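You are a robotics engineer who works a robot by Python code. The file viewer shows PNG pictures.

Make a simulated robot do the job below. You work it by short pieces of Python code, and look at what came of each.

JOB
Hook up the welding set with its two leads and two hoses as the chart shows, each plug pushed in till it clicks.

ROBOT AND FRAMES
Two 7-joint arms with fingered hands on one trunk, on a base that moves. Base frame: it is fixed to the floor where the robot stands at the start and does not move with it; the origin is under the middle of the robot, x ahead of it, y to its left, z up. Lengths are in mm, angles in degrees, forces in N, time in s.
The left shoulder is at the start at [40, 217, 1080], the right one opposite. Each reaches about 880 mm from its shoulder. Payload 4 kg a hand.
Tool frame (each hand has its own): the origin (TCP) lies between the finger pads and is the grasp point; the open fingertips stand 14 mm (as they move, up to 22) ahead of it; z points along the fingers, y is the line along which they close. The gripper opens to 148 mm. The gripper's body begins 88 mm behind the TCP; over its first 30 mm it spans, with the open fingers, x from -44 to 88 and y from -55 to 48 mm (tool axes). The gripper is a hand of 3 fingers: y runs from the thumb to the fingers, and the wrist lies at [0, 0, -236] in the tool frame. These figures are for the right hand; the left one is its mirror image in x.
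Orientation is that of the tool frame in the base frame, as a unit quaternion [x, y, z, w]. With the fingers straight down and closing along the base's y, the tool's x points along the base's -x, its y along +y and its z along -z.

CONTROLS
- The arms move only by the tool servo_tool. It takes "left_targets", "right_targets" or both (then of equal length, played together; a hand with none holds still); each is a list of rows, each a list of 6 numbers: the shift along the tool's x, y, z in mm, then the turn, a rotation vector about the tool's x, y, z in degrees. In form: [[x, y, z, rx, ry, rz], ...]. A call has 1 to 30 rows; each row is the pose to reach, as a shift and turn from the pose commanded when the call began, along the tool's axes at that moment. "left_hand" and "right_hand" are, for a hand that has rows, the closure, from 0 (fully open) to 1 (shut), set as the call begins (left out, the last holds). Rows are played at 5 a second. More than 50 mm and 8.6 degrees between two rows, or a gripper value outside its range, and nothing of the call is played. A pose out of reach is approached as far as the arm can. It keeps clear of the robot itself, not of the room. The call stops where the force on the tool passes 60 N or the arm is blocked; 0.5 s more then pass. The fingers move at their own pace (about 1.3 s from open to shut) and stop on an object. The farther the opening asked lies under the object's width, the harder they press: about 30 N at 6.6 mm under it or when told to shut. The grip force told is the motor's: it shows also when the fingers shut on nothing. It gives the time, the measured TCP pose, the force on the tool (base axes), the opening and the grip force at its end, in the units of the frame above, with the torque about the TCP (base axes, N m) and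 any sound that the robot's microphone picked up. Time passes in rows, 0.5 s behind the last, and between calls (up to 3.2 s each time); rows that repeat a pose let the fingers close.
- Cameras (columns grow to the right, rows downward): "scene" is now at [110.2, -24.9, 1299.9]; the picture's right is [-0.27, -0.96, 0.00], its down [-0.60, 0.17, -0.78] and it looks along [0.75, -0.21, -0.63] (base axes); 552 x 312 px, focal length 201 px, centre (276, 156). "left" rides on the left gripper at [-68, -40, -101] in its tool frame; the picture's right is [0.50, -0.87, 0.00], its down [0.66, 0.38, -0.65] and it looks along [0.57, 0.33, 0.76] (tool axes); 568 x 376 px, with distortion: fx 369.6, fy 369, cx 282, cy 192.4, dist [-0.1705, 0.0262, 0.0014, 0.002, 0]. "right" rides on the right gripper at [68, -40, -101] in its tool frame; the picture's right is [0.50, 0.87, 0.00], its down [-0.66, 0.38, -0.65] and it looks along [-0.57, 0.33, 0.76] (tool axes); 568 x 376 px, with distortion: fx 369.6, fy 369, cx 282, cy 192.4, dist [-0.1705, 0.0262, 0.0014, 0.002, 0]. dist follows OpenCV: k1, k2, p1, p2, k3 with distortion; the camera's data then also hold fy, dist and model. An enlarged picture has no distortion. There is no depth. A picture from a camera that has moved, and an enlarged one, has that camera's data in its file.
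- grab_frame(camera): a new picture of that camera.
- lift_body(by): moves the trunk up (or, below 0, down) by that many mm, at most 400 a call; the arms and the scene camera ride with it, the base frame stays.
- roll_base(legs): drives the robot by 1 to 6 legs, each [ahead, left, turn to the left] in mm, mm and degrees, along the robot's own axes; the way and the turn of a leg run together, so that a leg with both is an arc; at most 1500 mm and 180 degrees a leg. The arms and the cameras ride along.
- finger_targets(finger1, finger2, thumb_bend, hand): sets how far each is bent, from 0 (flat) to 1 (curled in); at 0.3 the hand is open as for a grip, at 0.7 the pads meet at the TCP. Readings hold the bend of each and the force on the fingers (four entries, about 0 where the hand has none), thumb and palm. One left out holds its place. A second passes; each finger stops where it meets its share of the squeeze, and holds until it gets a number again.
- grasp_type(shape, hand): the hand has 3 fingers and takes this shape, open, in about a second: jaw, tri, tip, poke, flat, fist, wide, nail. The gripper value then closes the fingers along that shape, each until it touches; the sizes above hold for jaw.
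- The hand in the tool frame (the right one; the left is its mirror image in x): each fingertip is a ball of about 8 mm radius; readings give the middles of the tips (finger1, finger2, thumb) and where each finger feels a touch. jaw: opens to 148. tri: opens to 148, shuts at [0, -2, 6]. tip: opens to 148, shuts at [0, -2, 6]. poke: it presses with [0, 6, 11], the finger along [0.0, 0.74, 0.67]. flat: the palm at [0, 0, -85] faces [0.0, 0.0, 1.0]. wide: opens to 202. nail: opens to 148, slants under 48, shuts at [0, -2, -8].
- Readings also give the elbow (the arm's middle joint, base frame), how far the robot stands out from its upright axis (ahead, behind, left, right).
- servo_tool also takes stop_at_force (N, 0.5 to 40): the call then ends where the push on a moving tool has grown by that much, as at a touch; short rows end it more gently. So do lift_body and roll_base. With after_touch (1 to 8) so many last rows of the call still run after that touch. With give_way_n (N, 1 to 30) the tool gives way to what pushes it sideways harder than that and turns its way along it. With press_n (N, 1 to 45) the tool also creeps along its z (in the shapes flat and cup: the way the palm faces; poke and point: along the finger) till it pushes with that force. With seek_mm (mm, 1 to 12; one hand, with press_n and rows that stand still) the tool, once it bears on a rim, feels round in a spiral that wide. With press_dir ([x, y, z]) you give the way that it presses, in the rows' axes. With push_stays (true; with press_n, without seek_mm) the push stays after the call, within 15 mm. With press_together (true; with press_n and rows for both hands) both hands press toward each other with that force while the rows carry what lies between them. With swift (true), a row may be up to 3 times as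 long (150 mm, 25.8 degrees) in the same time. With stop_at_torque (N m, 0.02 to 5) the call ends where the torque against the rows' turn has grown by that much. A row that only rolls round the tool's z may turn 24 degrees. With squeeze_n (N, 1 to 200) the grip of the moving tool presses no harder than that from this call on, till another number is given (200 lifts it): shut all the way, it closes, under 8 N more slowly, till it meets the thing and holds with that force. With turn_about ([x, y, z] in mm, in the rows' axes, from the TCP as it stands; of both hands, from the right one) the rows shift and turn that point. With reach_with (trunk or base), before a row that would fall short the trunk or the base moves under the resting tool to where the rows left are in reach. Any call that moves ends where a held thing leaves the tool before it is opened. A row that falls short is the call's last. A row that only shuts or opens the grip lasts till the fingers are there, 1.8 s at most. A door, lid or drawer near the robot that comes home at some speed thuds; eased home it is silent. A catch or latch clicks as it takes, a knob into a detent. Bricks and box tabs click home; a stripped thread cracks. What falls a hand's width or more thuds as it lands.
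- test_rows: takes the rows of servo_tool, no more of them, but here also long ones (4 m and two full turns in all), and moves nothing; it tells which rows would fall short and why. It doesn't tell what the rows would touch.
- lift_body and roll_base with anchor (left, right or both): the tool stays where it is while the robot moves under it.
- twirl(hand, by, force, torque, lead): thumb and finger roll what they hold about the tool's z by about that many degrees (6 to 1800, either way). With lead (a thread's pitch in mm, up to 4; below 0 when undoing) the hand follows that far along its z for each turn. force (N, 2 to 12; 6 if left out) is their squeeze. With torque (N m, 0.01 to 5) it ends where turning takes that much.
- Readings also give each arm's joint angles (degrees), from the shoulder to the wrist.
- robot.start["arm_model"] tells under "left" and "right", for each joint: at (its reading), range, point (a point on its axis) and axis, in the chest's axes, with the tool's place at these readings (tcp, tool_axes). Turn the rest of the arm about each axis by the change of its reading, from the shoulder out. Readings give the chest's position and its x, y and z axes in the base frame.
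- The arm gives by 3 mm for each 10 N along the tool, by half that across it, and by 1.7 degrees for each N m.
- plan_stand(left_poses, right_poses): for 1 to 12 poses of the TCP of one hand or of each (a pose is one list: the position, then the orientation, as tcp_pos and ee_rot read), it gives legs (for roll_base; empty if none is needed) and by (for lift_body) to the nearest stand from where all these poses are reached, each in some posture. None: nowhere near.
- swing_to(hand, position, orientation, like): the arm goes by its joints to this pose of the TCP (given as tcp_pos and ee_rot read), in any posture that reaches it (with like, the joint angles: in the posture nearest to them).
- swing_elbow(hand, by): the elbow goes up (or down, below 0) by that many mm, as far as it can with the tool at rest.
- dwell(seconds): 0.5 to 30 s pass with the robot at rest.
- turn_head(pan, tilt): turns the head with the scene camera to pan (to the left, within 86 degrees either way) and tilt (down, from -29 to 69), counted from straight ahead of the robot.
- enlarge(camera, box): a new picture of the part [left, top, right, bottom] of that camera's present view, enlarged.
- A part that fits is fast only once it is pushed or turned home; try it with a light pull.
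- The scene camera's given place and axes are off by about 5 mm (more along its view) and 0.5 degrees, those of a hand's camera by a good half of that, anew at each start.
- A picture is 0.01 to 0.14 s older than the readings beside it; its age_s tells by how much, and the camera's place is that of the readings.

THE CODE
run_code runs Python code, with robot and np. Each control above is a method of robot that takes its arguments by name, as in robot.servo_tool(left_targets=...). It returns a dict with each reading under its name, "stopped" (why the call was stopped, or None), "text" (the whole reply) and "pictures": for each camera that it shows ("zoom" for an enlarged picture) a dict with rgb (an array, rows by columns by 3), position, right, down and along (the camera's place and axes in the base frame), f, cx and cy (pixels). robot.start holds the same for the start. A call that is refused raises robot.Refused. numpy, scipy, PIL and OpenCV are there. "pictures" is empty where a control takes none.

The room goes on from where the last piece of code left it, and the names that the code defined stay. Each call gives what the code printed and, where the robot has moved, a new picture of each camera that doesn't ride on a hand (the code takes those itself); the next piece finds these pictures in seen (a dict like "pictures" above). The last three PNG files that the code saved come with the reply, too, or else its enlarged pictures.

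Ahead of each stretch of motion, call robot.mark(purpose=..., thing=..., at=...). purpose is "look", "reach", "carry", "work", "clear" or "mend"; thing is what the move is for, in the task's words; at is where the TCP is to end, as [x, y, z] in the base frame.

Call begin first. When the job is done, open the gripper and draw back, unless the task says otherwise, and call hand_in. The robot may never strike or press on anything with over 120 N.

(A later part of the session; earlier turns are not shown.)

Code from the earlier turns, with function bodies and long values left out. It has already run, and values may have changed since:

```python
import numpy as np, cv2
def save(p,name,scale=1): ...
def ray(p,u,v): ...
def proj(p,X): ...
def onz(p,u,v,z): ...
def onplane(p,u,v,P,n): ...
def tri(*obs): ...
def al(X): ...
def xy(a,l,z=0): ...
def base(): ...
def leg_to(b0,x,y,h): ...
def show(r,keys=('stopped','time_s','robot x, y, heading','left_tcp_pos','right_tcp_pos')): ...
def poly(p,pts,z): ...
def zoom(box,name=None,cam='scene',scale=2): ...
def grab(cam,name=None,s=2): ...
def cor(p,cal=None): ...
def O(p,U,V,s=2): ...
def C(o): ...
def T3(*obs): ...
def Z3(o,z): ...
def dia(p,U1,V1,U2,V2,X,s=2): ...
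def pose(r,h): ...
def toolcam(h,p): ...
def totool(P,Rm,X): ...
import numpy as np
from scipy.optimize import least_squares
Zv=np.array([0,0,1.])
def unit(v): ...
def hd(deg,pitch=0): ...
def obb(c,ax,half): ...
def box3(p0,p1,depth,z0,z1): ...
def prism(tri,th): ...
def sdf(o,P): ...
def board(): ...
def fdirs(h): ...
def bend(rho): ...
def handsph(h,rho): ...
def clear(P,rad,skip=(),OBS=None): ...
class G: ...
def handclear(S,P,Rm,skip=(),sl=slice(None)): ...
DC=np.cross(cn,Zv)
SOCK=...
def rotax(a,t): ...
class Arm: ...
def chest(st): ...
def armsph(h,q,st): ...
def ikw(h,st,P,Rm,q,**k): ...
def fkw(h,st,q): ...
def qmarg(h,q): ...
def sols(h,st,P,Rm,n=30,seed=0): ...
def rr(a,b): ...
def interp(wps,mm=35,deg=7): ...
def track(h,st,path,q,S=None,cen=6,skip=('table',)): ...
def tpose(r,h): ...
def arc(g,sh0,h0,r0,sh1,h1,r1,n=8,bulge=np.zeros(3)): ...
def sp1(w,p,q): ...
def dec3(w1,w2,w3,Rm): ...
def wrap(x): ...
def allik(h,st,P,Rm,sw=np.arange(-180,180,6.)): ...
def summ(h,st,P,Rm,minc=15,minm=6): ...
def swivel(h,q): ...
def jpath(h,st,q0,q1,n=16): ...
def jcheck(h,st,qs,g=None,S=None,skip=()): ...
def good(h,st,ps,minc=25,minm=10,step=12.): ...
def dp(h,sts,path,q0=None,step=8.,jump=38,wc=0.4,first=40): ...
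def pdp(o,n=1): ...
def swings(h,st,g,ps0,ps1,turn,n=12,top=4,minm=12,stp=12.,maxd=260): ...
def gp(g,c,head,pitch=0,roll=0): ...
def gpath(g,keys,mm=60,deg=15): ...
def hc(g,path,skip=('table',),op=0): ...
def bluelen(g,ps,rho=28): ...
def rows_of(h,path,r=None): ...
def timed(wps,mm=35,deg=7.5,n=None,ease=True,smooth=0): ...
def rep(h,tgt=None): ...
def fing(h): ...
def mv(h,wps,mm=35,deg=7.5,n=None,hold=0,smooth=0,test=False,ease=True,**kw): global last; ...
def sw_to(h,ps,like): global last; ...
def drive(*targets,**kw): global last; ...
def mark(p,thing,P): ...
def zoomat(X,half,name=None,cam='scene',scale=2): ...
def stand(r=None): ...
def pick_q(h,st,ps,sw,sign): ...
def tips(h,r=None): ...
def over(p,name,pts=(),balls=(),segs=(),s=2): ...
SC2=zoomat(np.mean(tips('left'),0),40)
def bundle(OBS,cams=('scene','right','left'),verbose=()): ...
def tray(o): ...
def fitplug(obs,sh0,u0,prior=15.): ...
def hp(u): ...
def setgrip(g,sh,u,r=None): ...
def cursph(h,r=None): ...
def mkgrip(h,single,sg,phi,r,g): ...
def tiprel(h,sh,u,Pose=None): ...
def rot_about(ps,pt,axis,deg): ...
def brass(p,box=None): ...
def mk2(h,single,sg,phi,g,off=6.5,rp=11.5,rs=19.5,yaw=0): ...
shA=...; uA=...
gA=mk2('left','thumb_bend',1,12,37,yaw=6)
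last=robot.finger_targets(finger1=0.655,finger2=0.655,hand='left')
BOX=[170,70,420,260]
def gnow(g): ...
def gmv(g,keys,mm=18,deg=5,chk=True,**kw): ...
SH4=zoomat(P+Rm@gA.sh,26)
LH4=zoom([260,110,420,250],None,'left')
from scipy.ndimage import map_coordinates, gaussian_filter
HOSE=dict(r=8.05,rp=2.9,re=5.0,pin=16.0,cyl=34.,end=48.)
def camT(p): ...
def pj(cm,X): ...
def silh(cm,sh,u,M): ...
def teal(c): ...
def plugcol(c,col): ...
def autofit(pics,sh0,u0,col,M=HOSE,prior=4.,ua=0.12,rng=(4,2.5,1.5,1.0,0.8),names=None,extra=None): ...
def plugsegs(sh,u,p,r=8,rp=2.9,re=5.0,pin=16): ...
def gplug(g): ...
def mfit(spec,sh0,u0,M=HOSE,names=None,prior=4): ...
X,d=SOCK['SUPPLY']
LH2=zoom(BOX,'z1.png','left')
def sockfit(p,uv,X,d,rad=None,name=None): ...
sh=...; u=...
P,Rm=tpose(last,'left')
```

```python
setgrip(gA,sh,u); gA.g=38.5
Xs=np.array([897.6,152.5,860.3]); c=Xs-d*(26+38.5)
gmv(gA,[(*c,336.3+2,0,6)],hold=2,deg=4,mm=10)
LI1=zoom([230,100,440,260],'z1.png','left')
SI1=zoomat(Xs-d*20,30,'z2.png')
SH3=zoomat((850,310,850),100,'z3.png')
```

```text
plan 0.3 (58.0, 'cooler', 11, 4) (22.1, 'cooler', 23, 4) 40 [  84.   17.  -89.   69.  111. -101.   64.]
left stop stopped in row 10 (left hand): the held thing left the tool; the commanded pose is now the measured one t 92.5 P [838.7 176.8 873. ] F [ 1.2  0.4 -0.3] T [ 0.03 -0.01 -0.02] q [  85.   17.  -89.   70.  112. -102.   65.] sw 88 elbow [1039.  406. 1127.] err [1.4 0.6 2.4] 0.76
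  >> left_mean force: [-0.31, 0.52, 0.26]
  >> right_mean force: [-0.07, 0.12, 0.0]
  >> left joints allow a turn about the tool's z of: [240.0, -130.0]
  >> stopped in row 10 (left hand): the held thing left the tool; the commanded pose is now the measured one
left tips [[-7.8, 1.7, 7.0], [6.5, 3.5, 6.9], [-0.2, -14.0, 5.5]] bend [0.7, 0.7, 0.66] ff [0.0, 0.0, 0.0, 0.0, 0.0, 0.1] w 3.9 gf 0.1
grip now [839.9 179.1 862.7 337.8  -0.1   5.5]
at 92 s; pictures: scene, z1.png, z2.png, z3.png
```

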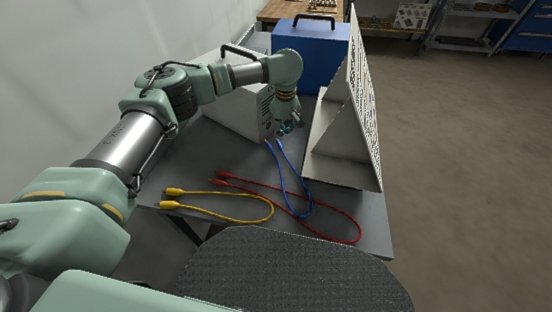

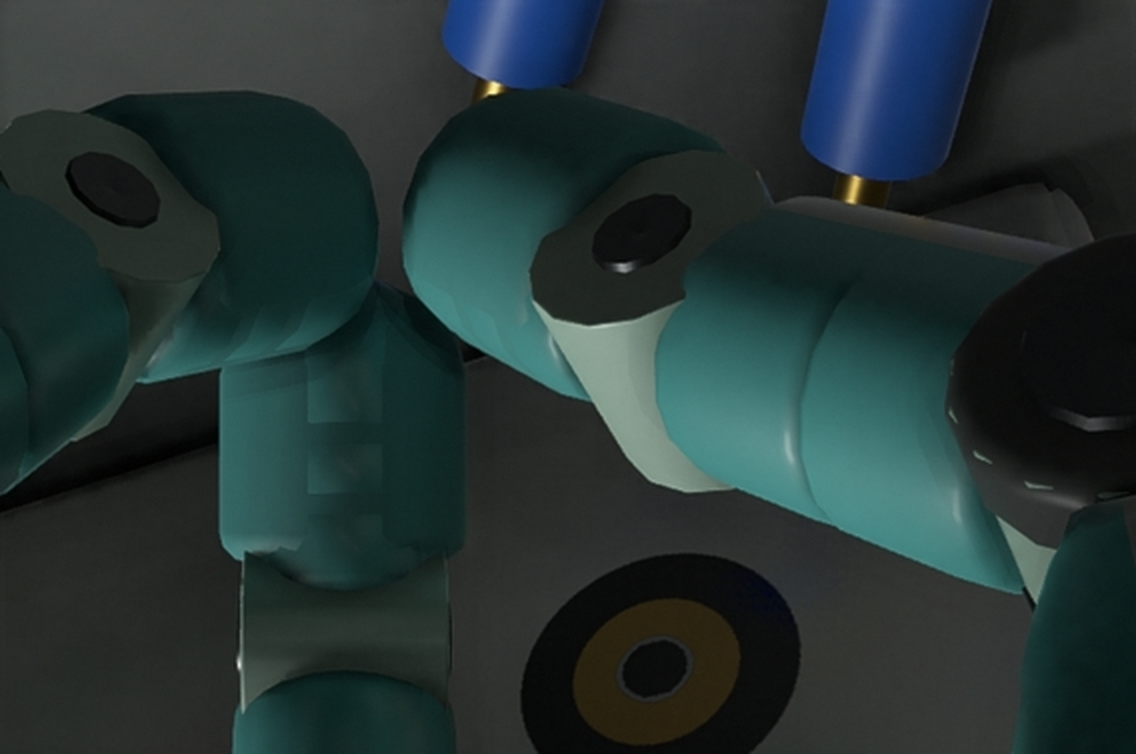

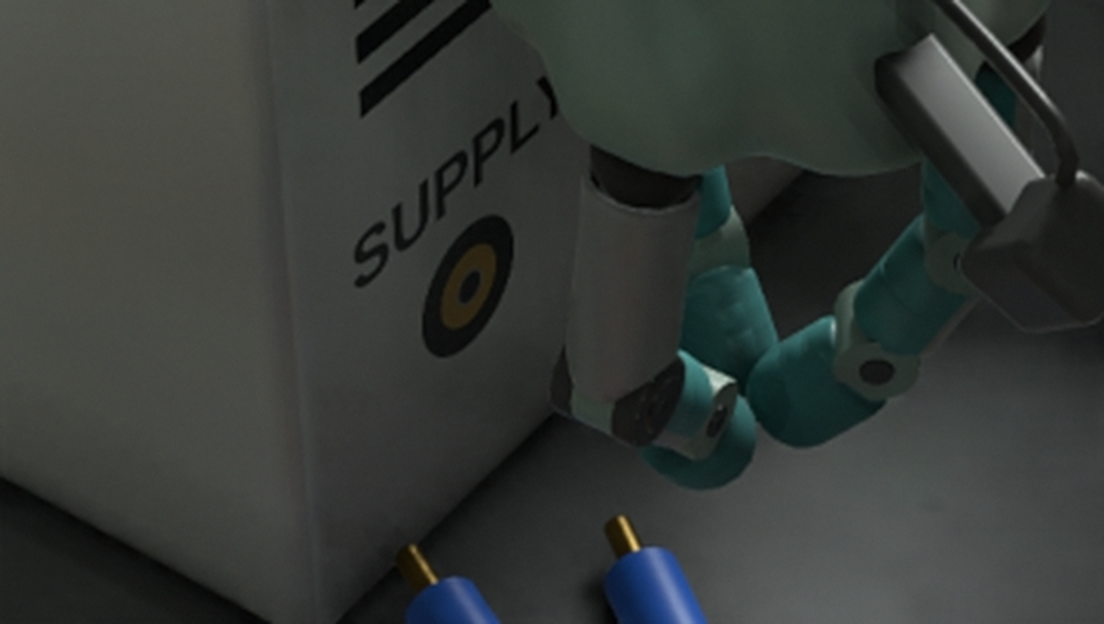

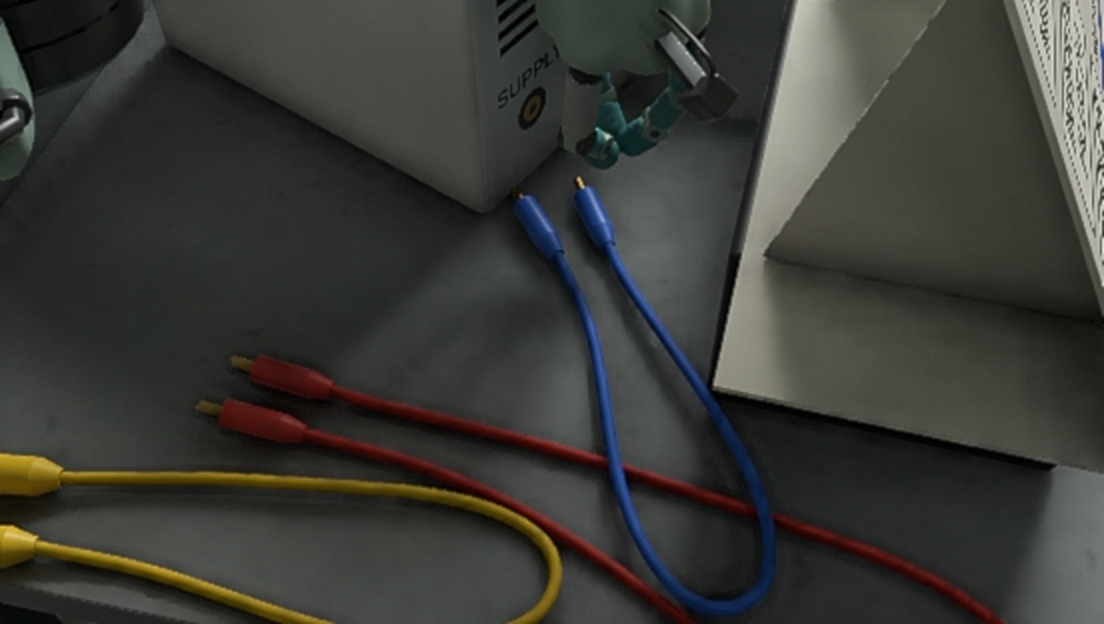

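```python
sockfit(LI1,(657,668),X,d); sockfit(SI1,(469,285),X,d)
SJ1=zoomat((865,215,812),34,'z2.png')
LJ1=zoom([240,0,440,133],'z1.png','left')
```

```text
socket on plane: left -1.1 up 2.4 r 9.12 (mad 0.05) [898.2 153.7 861.7]
socket on plane: left -1.3 up -1.1 r 9.22 (mad 0.15) [898.1 153.5 858.2]
at 92 s; pictures: z2.png, z1.png
```

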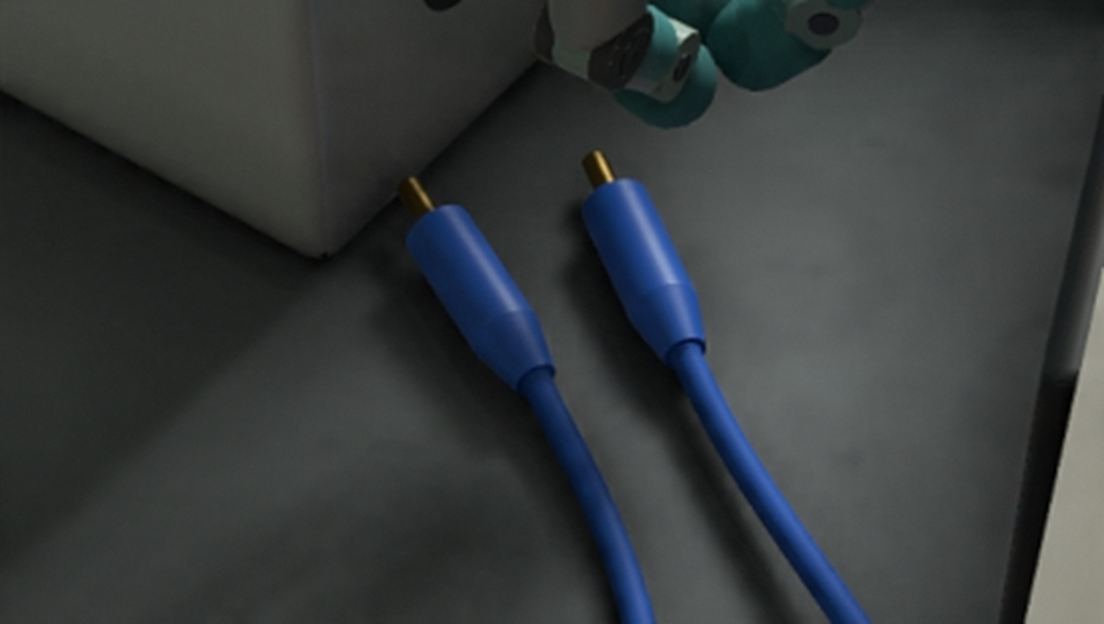

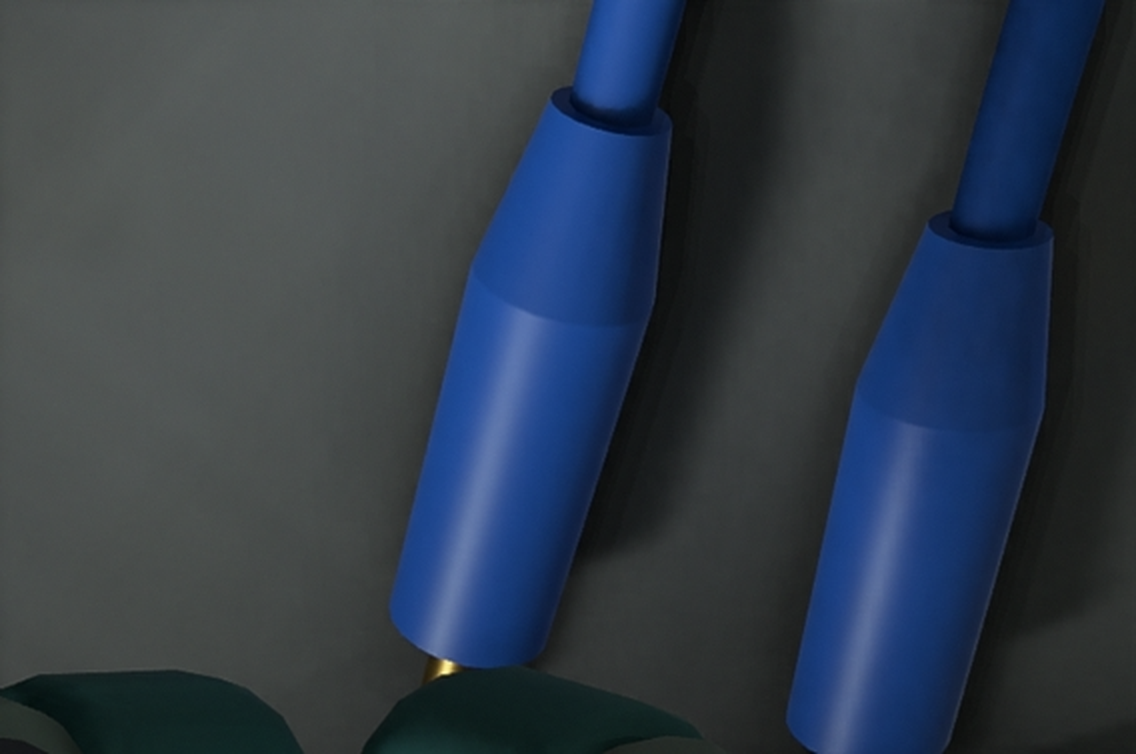

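```python
import os, time
import inspect,dis
print(last['text'])
print(SOCK,DC)
p=grab('scene','s.png'); q=grab('left','l.png')
```

```text
time_s: 92.5
left_tcp_pos: [850.7, -104.5, 873.0]
left_ee_rot: [0.94, -0.337, 0.009, 0.054]
left_contact_force: [1.3, 0.0, -0.3]
left_mean force: [-0.31, 0.52, 0.26]
left_torque: [0.03, -0.02, -0.02]
left_grip_width: 3.9
left_grip_force: 0.1
left_shape: jaw
left_bend: [0.7, 0.7, 0.66]
left_finger forces: [0.0, 0.0, 0.0, 0.0, 0.0, 0.1]
left_fingertips: [[-7.8, 1.7, 7.0], [6.5, 3.5, 6.9], [-0.2, -14.0, 5.5]]
left_joint angles: [85.3, 17.3, -89.2, 70.2, 111.7, -102.0, 64.6]
left_elbow: [1114.5, 47.5, 1126.8]
right_tcp_pos: [588.6, 259.0, 1307.6]
right_ee_rot: [0.815, 0.579, 0.005, 0.004]
right_contact_force: [0.3, 0.4, -0.3]
right_mean force: [-0.07, 0.12, 0.0]
right_torque: [-0.03, 0.02, 0.03]
right_grip_width: 147.9
right_grip_force: 0.1
right_shape: jaw
right_bend: [0.3, 0.3, 0.3]
right_finger forces: [0.0, 0.0, 0.0, 0.1, 0.0, 0.0]
right_fingertips: [[71.4, 41.0, 6.1], [-70.6, 40.9, 6.7], [0.2, -81.7, 5.6]]
right_joint angles: [-11.8, 145.9, 42.6, 88.3, -80.9, 130.3, 77.1]
right_elbow: [540.2, 529.1, 1452.6]
left joints allow a turn about the tool's z of: [240.0, -130.0]
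trunk travel left (down, up): [-323.0, 182.0]
robot x, y, heading: [965.7, 514.0, -109.1]
stands out: [663.0, 276.0, 364.0, 487.0]
chest position: [958.0, 507.3, 1151.1]
chest axes: [[-0.326, -0.9453, -0.008], [0.9454, -0.326, 0.0005], [-0.0031, -0.0074, 1.0]]
head pan, tilt: [12.0, 49.9]
stopped in row 10 (left hand): the held thing left the tool; the commanded pose is now the measured one
<G object at 0x7f4803dfea40> 'G' object has no attribute '__name__'
{'RETURN': (array([854.5,  53.6, 860. ]), array([ 0.916, -0.402,  0.   ])), 'SUPPLY': (array([898.6, 154.7, 859.3]), array([ 0.916, -0.402,  0.   ])), 'POWER': (array([558., 285., 860.]), array([ 0.999, -0.047,  0.   ])), 'OUT': (array([553.5, 196. , 860. ]), array([ 0.999, -0.047,  0.   ])), 'IN': (array([549.3, 115. , 860. ]), array([ 0.999, -0.047,  0.   ])), 'minus': (array([ 643. , -201.6,  858.5]), array([1., 0., 0.])), 'plus': (array([ 644. , -312. ,  858.5]), array([1., 0., 0.]))} [ 0.916 -0.402  0.   ]
at 92 s; pictures: s.png, l.png
```

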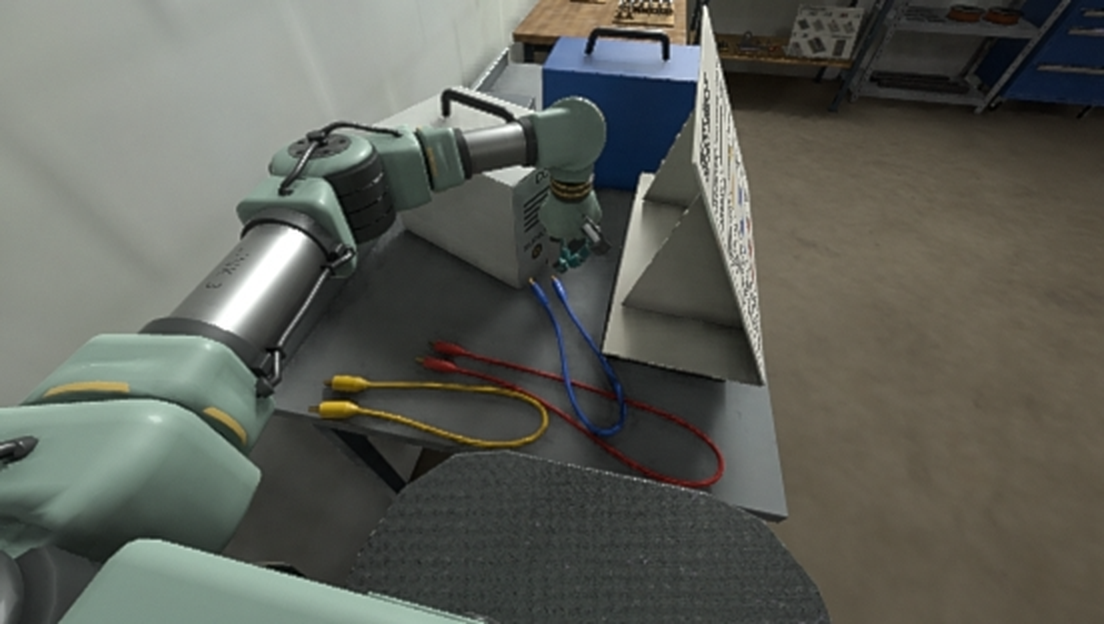

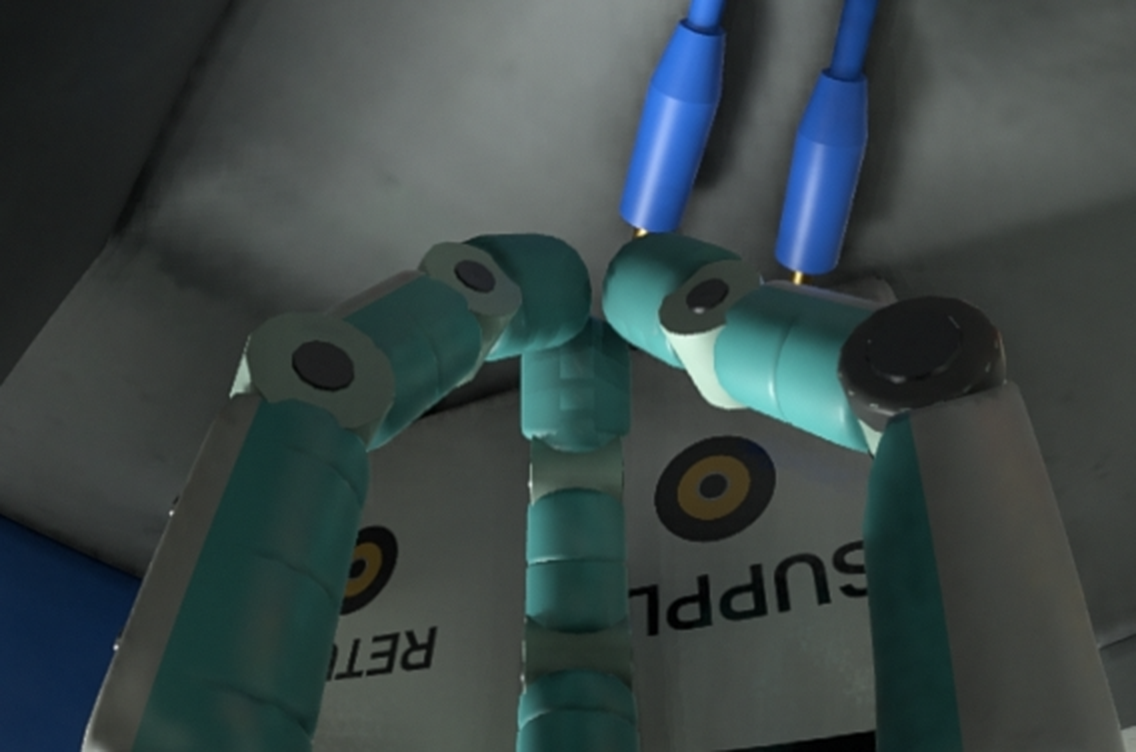

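```python
shA,uA=mfit([(SJ1,dict(tip=(595,156),rear=(686,348))),(LJ1,dict(rear=(612,110),ring=[(470,272),(560,318),(652,312)],sh=[(390,610),(470,667),(545,650)]))],np.array([880,182,810.]),hd(308),names=['a1.png','a2.png'])
print(shA,hp(uA))
dis.dis(mk2)
```

```text
Traceback (most recent call last):
  File "code85", line 1, in <module>
    shA,uA=mfit([(SJ1,dict(tip=(595,156),rear=(686,348))),(LJ1,dict(rear=(612,110),ring=[(470,272),(560,318),(652,312)],sh=[(390,610),(470,667),(545,650)]))],np.array([880,182,810.]),hd(308),names=['a1.png','a2.png'])
           ~~~~^^^^^^^^^^^^^^^^^^^^^^^^^^^^^^^^^^^^^^^^^^^^^^^^^^^^^^^^^^^^^^^^^^^^^^^^^^^^^^^^^^^^^^^^^^^^^^^^^^^^^^^^^^^^^^^^^^^^^^^^^^^^^^^^^^^^^^^^^^^^^^^^^^^^^^^^^^^^^^^^^^^^^^^^^^^^^^^^^^^^^^^^^^^^^^^^^^^^^^^^^^
  File "code73", line 7, in mfit
    o=O(p,*uv); obs.append({'rear':(o,'rim',-M['end'],M['re']),'ring':(o,'rim',-M['cyl'],M['r']),'sh':(o,'rim',0,M['r']),'side':(o,'edge',M['r']),'pin':(o,'edge',M['rp']),'tip':(o,'pt',M['pin']-.5),'tiprim':(o,'rim',M['pin']-.35,M['rp']-.35),'end':(o,'pt',-M['end']),'shc':(o,'pt',0)}[k])
TypeError: Value after * must be an iterable, not int
at 92 s; pictures: none, as the robot has not moved
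```

```python
shA,uA=mfit([(SJ1,dict(tip=[(595,156)],end=[(686,348)])),(LJ1,dict(end=[(612,110)],ring=[(470,272),(560,318),(652,312)],sh=[(390,610),(470,667),(545,650)]))],np.array([880,182,810.]),hd(308),names=['a1.png','a2.png'])[:2]
print(shA,hp(uA))
for yaw in (0,8,-8):
    g=mk2('left','thumb_bend',1,3,40.5,off=2,rp=15,rs=15,yaw=yaw); print(yaw,g.u.round(3),g.c.round(1),g.sh.round(1),g.left.round(2),g.frame().T@fdirs('left')['finger1'],g.frame().T@fdirs('left')['finger2'])
```

```text
fit res [1.7, 1.0, 0.1, 0.3, 0.2, 0.1, 0.1, 0.4, 0.2] sd [0.41 0.45 0.8  0.01 0.02]
sh [859.  175.1 808.6] (300.7, -0.0) moved [-21.   -6.9  -1.4]
[858.979 175.087 808.555] (300.7, -0.0)
0 [0.999 0.    0.052] [ 0. -2.  8.] [40.4 -2.  10.1] [ 0. -1.  0.] [-0.865 -0.5   -0.045] [ 0.865 -0.5    0.045]
8 [ 0.989 -0.139  0.052] [ 0. -2.  8.] [40.1 -7.6 10.1] [ 0. -1.  0.] [-0.926 -0.375 -0.045] [ 0.787 -0.615  0.045]
-8 [0.989 0.139 0.052] [ 0. -2.  8.] [40.1  3.6 10.1] [ 0. -1.  0.] [-0.787 -0.615 -0.045] [ 0.926 -0.375  0.045]
at 92 s; pictures: a1.png, a2.png
```

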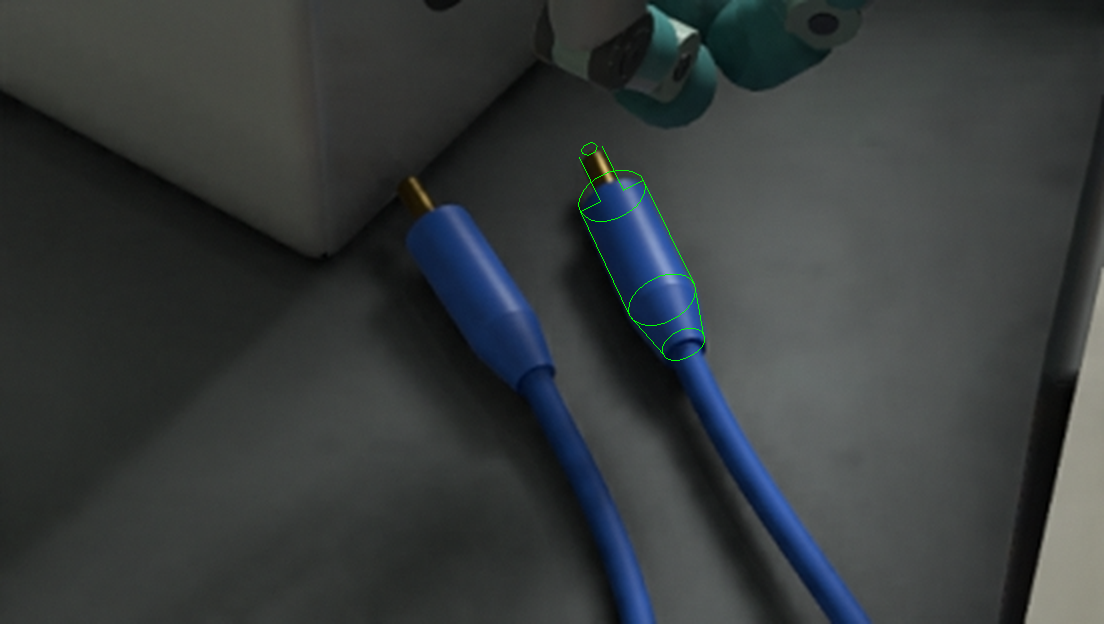

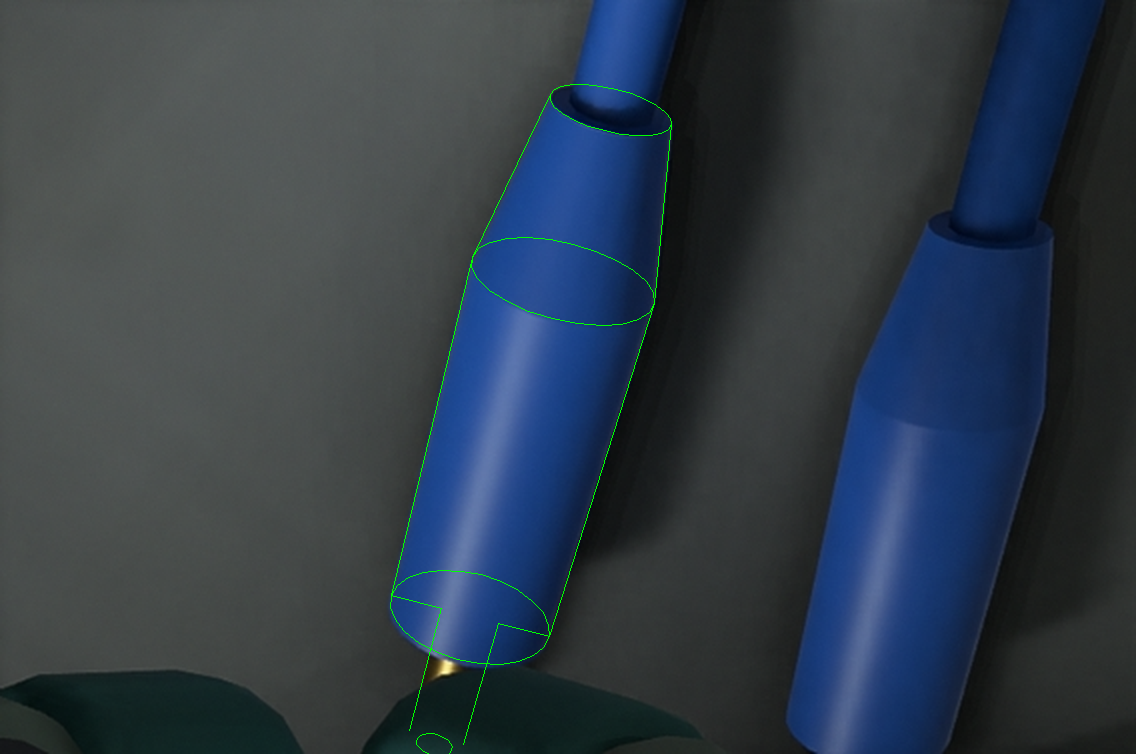

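```python
shB,uB=mfit([(SJ1,dict(tip=[(409,184)],end=[(536,376)])),(LJ1,dict(end=[(991,230)],ring=[(857,385),(950,430),(1044,415)],side=[(815,570),(1000,570)]))],np.array([895,190,810.]),hd(305))[:2]
print('B rel A', (shB-uB*38-shA)@uA,(shB-uB*38-shA)@np.cross(Zv,uA))
gA=mk2('left','thumb_bend',1,3,39,off=3,rp=17,rs=16,yaw=5)
st=stand(); q0=np.array(last['left_joint angles']); print(st)
shp=shA.copy(); shp[2]=809.5
pk=gA.pose(shp,hd(300.7)); up=(pk[0]+Zv*22,pk[1]); print(pk[0],pk[1].round(2))
So=handsph('left',{k:27 for k in fdirs('left')})
tr=track('left',st,interp([tpose(last,'left'),up,pk],15,5),q0,So); print({k:v for k,v in tr.items() if k!='q'},tr['q'][[0,-1]].round())
Sg=handsph('left',{k:16.5 for k in fdirs('left')})
X,d=SOCK['SUPPLY']
for ins in (0,8,12,16):
    ps=gA.pose(X-d*(16-ins),d); print(ins,handclear(Sg,*ps),handclear(Sg,*ps,skip=('cooler','table')))
tr=track('left',st,interp([pk,gA.pose(X-d*30,d),gA.pose(X,d)],15,5),tr['q'][-1],Sg); print({k:v for k,v in tr.items() if k!='q'},tr['q'][[0,-1]].round())
```

```text
fit res [1.0, 1.3, 0.4, 0.1, 0.0, 0.3, 0.1, 0.3] sd [0.47 0.4  0.8  0.01 0.02]
sh [896.2 193.8 809.7] (310.0, 1.4) moved [ 1.2  3.8 -0.3]
B rel A -34.6294412739659 35.42422559024305
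(np.float64(741.9564054673069), np.float64(794.3404566235496), np.float64(-90.1939390027835), np.float64(1151.1))
[836.183 207.697 817.489] [[ 0.43 -0.9   0.02]
 [-0.9  -0.43 -0.05]
 [ 0.05 -0.   -1.  ]]
{'err': 0.0, 'arm': (30.9, 'cooler', 11, 10), 'hand': (11.8, 'cooler', 11, 0), 'marg': 40} [[  84.   17.  -88.   69.  112. -103.   59.]
 [  76.   17.  -84.   72.  107. -106.   23.]]
0 (10.1, 'cooler', 11) (40.2, 'torch', 4)
8 (2.1, 'cooler', 11) (47.6, 'torch', 4)
12 (-1.9, 'cooler', 11) (51.4, 'torch', 4)
16 (-5.9, 'cooler', 11) (55.1, 'torch', 4)
{'err': 0.0, 'arm': (32.9, 'cooler', 11, 0), 'hand': (-5.9, 'cooler', 11, 10), 'marg': 36} [[  77.   17.  -84.   71.  108. -106.   27.]
 [  83.   15.  -84.   58.  115. -110.   51.]]
at 92 s; pictures: none, as the robot has not moved
```

```python
gA=mk2('left','thumb_bend',1,3,39,off=4,rp=17,rs=16,yaw=5)
pk=gA.pose(shp,hd(300.7)); up=(pk[0]+Zv*20,pk[1])
mark('mend','blue hose plug',pk[0])
mv('left',[up],mm=20,deg=6,left_hand=0.78,squeeze_n=30); fing('left')
LK0=grab('left','l.png'); LK1=zoom([170,70,420,260],'z.png','left')
print(tiprel('left',shp,hd(300.7)))
```

```text
left stop None t 94.9 P [833.3 207.9 836.8] F [-0.8  0.4 -0.9] T [-0.04 -0.06 -0.01] q [  80.   18.  -86.   74.  110. -106.   25.] sw 84 elbow [1040.  406. 1092.] err [-2.   0.7 -0.7] 0.29
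  >> left joints allow a turn about the tool's z of: [200.0, -170.0]
left tips [[-21.8, 11.9, 6.0], [20.5, 12.3, 6.0], [-0.1, -23.1, 5.9]] bend [0.61, 0.61, 0.62] ff [0.1, 0.0, 0.0, 0.1, 0.0, 0.0] w 30.8 gf 0.0
[[-63.8 -15.3  20.1]
 [-21.7 -19.5  22.5]
 [-39.   17.7  21.4]]
at 95 s; pictures: scene, l.png, z.png
```

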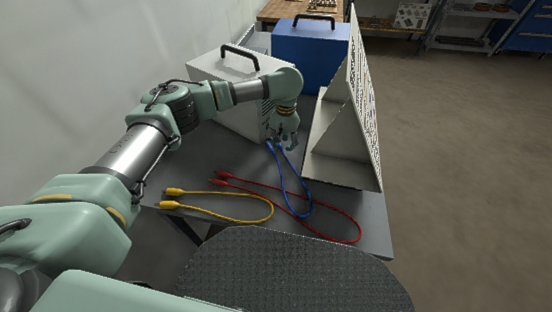

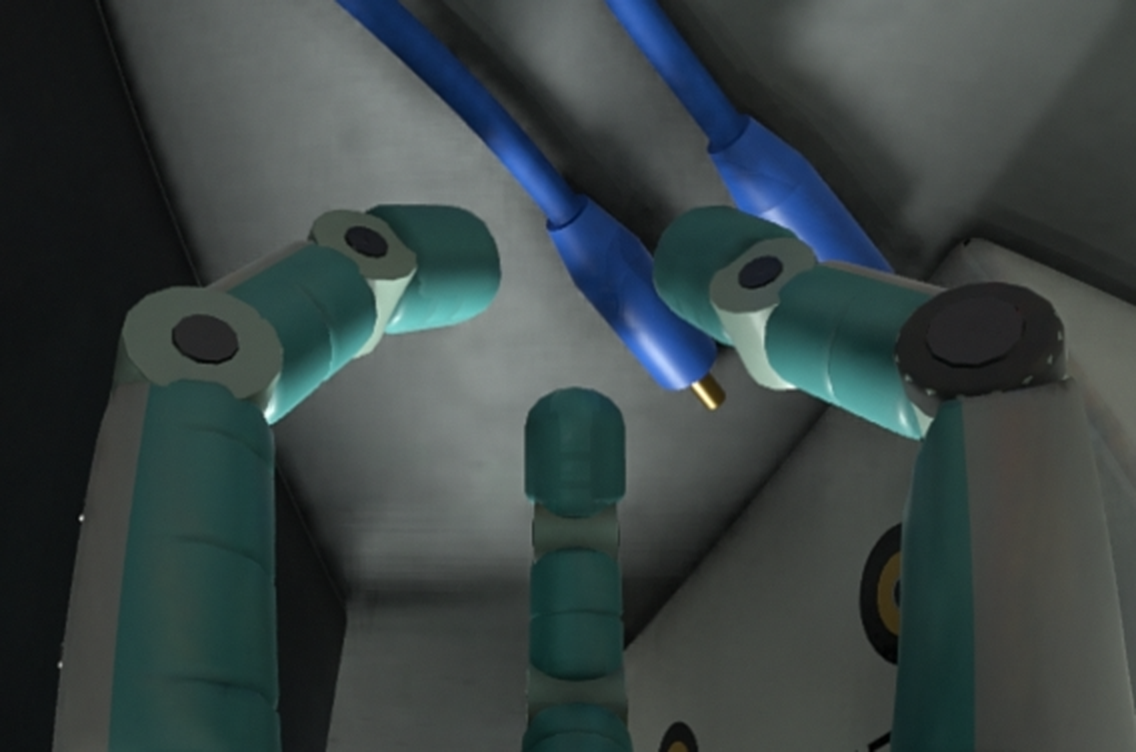

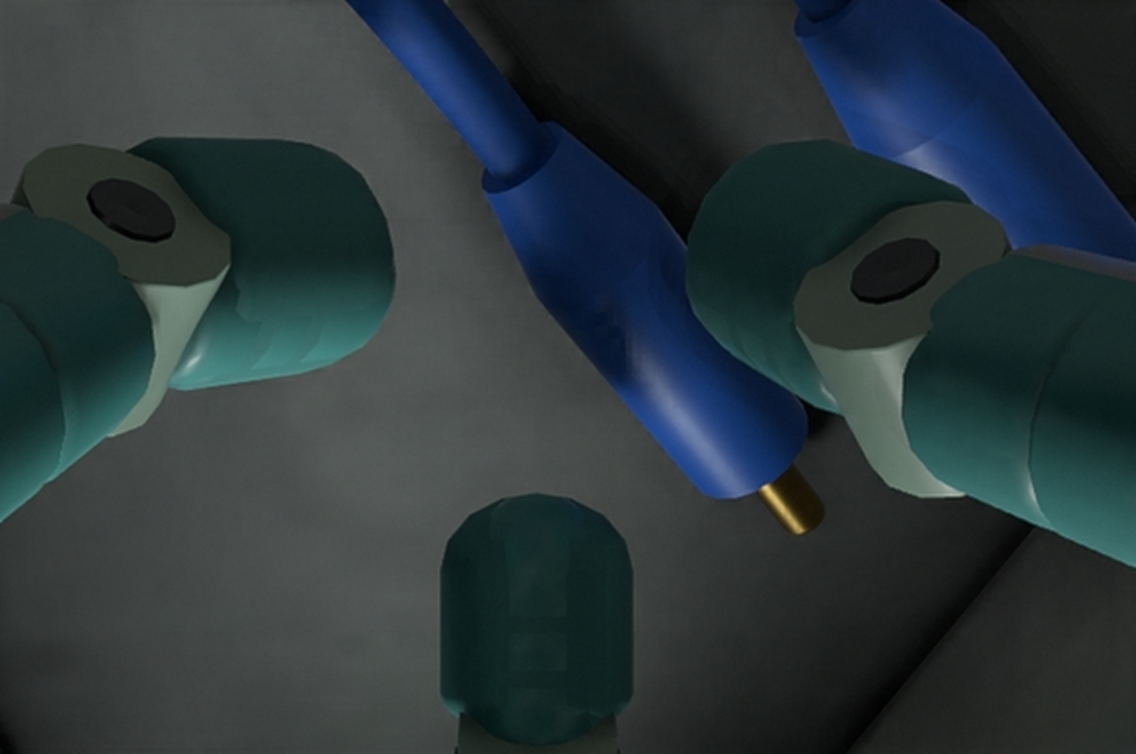

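```python
spec=[(LK1,dict(rear=[(482,180),(500,192),(545,160),(556,123)],ring=[(538,298),(655,203)],sh=[(705,494),(740,497),(790,465),(807,420)],tiprim=[(800,533),(822,520)],side=[(620,392)])),(SJ1,dict(tip=[(595,156)],end=[(686,348)]))]
sh2,u2=mfit(spec,shA,uA,names=['a1.png'],prior=3)[:2]
print(tiprel('left',sh2,u2))
P,Rm=tpose(last,'left'); print('tool',Rm.T@(sh2-P),Rm.T@u2,'want',gA.sh,gA.u)
```

```text
fit res [0.0, 0.1, 0.2, 0.2, 0.0, 0.1, 0.4, 0.4, 0.2, 0.2, 0.1, 0.0, 0.1, 2.7, 2.2] sd [0.25 0.93 0.96 0.01 0.02]
sh [857.3 173.7 809.3] (300.7, 0.6) moved [-1.6 -1.3  0.7]
[[-63.9 -13.1  21. ]
 [-21.8 -17.3  22.9]
 [-39.1  19.8  22. ]]
tool [39.573 -6.966 29.807] [ 0.995 -0.091  0.046] want [38.798 -7.399 10.033] [ 0.995 -0.087  0.052]
at 95 s; pictures: a1.png
```

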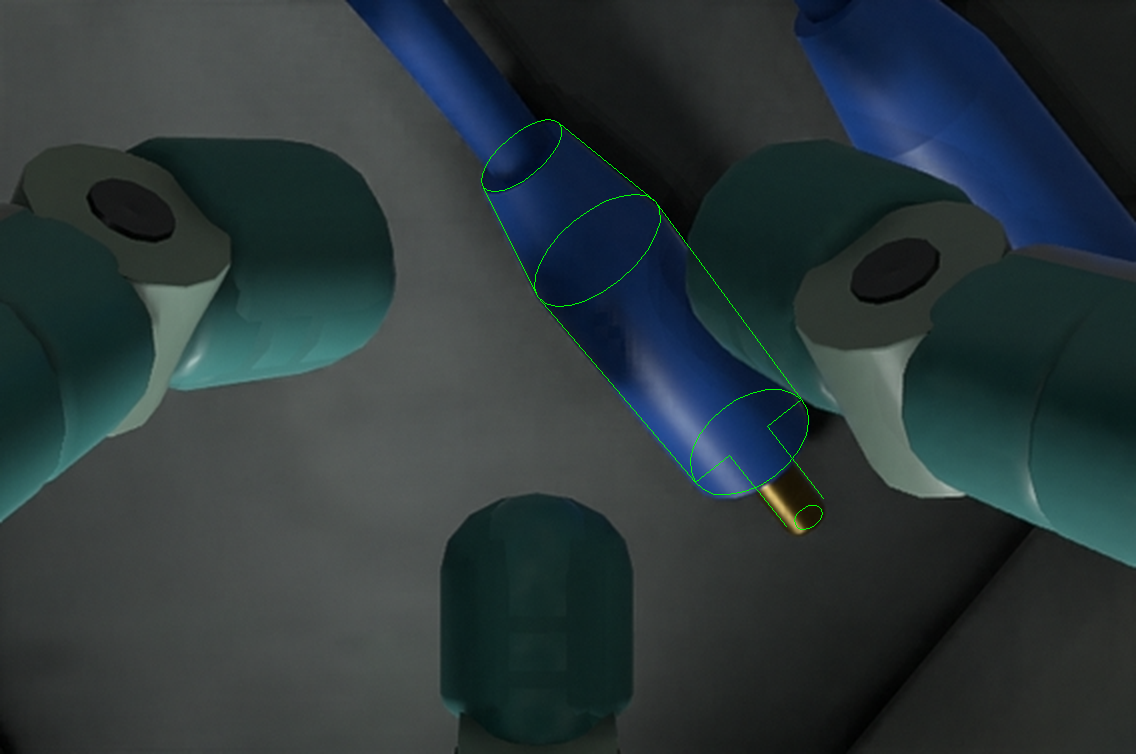

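```python
P,Rm=tpose(last,'left')
mv('left',[(P-Zv*25+u2*0.5,Rm)],mm=5,stop_at_force=3); fing('left')
print(tiprel('left',sh2,u2)); print(tips('left'))
LK2=zoom([170,70,420,260],'z.png','left')
```

```text
left stop stopped in row 7 (left hand): the force on the tool changed by as much as was asked; the commanded pose now lies on the row's line, as far along as the tool got t 97.0 P [834.2 207.9 816.8] F [-0.4  0.5  0.7] T [0.02 0.04 0.01] q [  77.   17.  -86.   73.  108. -104.   24.] sw 83 elbow [1039.  409. 1078.] err [0.7 0.4 5. ] 0.27
  >> left_touch: [[-22.4, 6.8, 14.9], -, -]
  >> left joints allow a turn about the tool's z of: [200.0, -170.0]
  >> stopped in row 7 (left hand): the force on the tool changed by as much as was asked; the commanded pose now lies on the row's line, as far along as the tool got
left tips [[-21.8, 11.9, 6.0], [20.5, 12.3, 6.0], [-0.1, -23.1, 5.9]] bend [0.62, 0.61, 0.62] ff [1.1, 0.1, 0.0, 0.0, 0.0, 0.0] w 31.5 gf 0.0
[[-63.6 -12.4   1. ]
 [-21.5 -16.4   2.9]
 [-38.9  20.6   2.1]]
[array([814.198, 222.045, 809.593]), array([832.219, 183.846, 811.931]), array([855.135, 217.777, 810.925])]
at 97 s; pictures: scene, z.png
```

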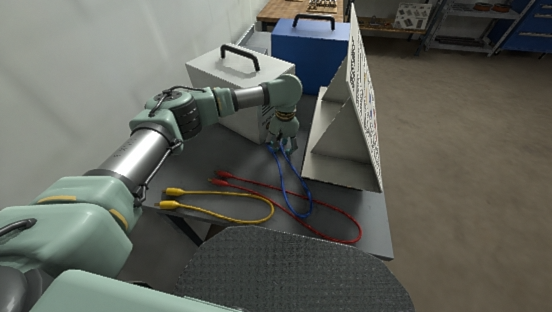

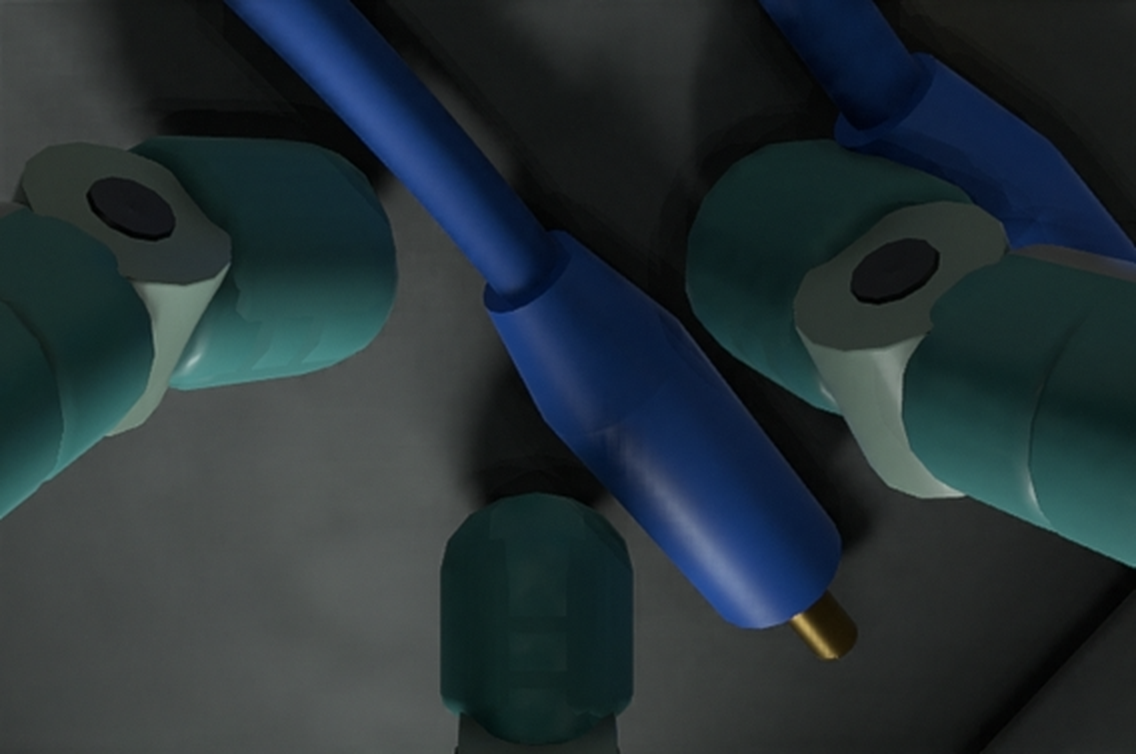

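```python
last=robot.servo_tool(left_targets=[[0,0,0.3,0,0,0]]*2,left_hand=1.0,squeeze_n=30); rep('left'); fing('left')
print(tiprel('left',sh2,u2))
LK3=zoom([170,70,420,260],'z.png','left')
```

```text
left stop None t 98.4 P [833.3 208.5 817.2] F [-1.   1.8  2.9] T [ 0.05  0.04 -0.01] q [  77.   18.  -86.   73.  108. -104.   24.] sw 83 elbow [1041.  410. 1080.] 
  >> left_touch: [[-11.0, 0.7, 16.3], -, [1.7, -12.9, 7.9]]
  >> left joints allow a turn about the tool's z of: [200.0, -170.0]
left tips [[-10.1, 5.7, 6.9], [17.3, 8.3, 5.5], [0.5, -18.3, 6.2]] bend [0.68, 0.64, 0.65] ff [3.2, 0.0, 0.1, 0.0, 1.2, 0.0] w 15.4 gf 0.1
[[-52.3  -7.7   1. ]
 [-25.3 -12.7   3.6]
 [-39.7  15.3   2.2]]
at 99 s; pictures: scene, z.png
```

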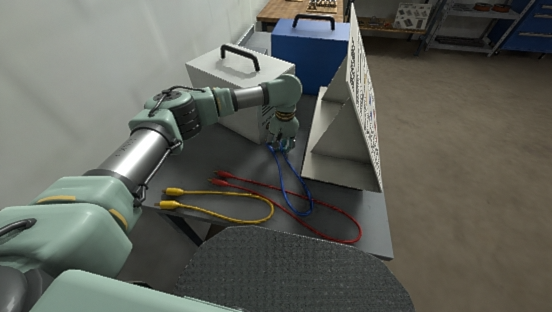

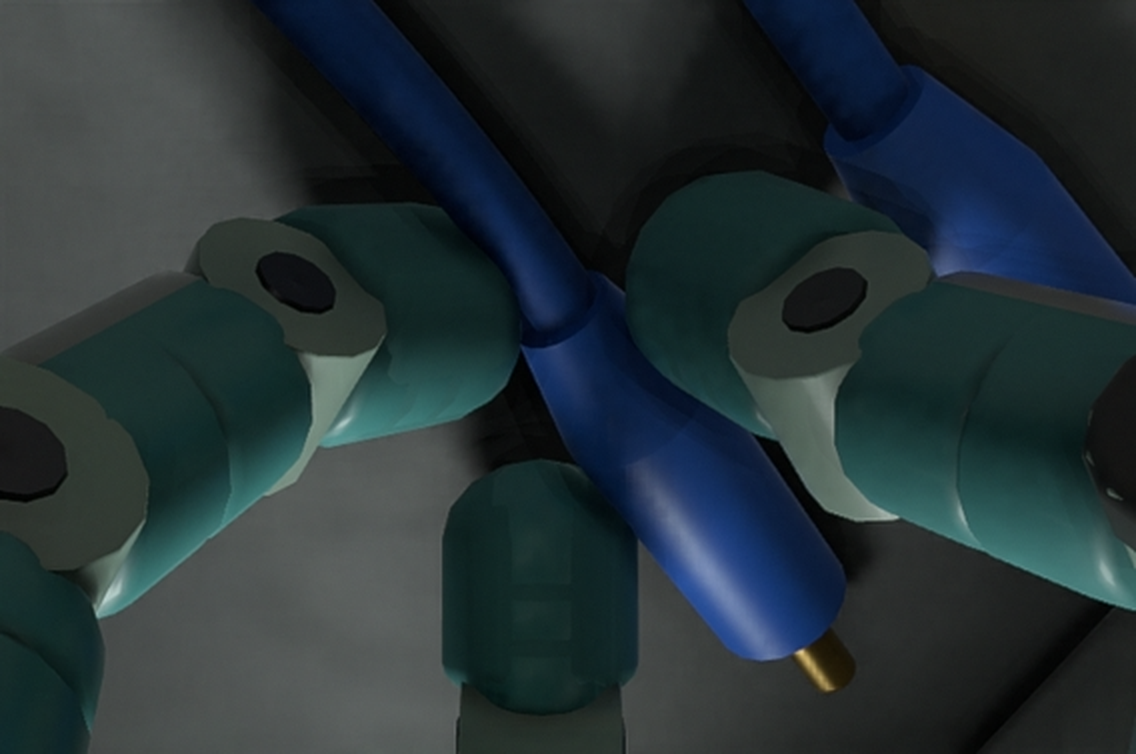

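```python
last=robot.servo_tool(left_targets=[[0,0,-0.3,0,0,0]]*4); rep('left'); fing('left')
print(tiprel('left',sh2,u2))
LK3=zoom([170,70,420,260],'z.png','left')
```

```text
left stop None t 100.1 P [834.8 207.4 817.1] F [-0.4  0.2 -0.2] T [-0.   -0.02  0.03] q [  77.   18.  -86.   73.  108. -104.   24.] sw 83 elbow [1041.  410. 1080.] 
  >> left_mean force: [-0.18, -0.01, 0.01]
  >> left_touch: [-, -, [1.3, -10.2, 5.9]]
  >> right_mean force: [-0.26, -0.03, -0.13]
  >> left joints allow a turn about the tool's z of: [200.0, -170.0]
left tips [[-2.6, 3.6, 5.7], [6.6, 4.5, 1.8], [0.1, -15.1, 5.1]] bend [0.71, 0.71, 0.65] ff [0.0, 0.0, 0.1, 0.1, 8.8, 0.0] w 10.8 gf 21.2
[[-43.   -5.5   2.4]
 [-34.1  -7.2   6.7]
 [-38.7  12.9   3.1]]
at 100 s; pictures: scene, z.png
```

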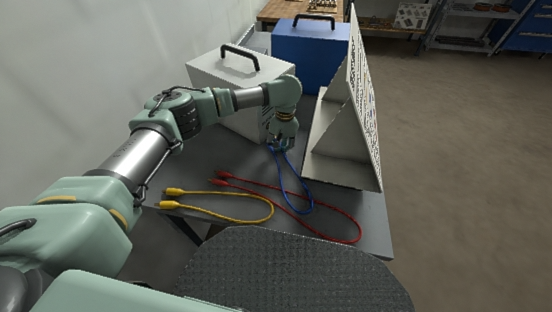

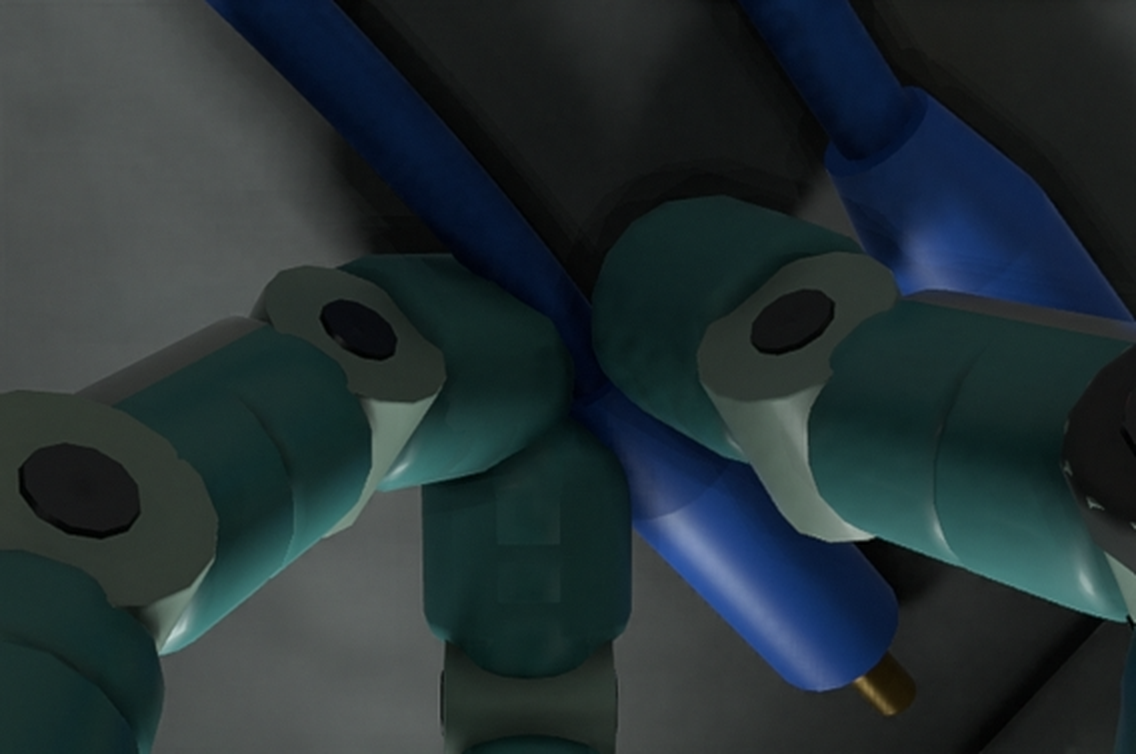

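```python
SK3=zoomat(sh2-u2*30,28,'s.png')
spec=[(LK3,dict(rear=[(578,402),(610,388)],ring=[(640,522),(690,505),(725,470)],sh=[(800,686),(830,692),(880,660),(896,615)],tiprim=[(893,715),(914,700)],side=[(720,615),(875,560)]))]
sh3,u3=mfit(spec,sh2+u2*10,u2,names=['a1.png'],prior=3)[:2]
print(tiprel('left',sh3,u3))
P,Rm=tpose(last,'left'); print('tool',Rm.T@(sh3-P),Rm.T@u3)
```

```text
fit res [0.4, 0.0, 0.3, 0.2, 0.0, 0.2, 0.3, 0.0, 0.4, 0.1, 0.0, 0.0, 0.4] sd [0.45 1.57 1.23 0.01 0.02]
sh [865.1 167.3 811.4] (302.6, 0.1) moved [2.7 2.1 2.1]
[[-52.8  -7.3  -0. ]
 [-44.   -9.2   4.3]
 [-48.   11.    0.7]]
tool [48.916 -9.832  8.298] [ 0.992 -0.118  0.051]
at 100 s; pictures: s.png, a1.png
```

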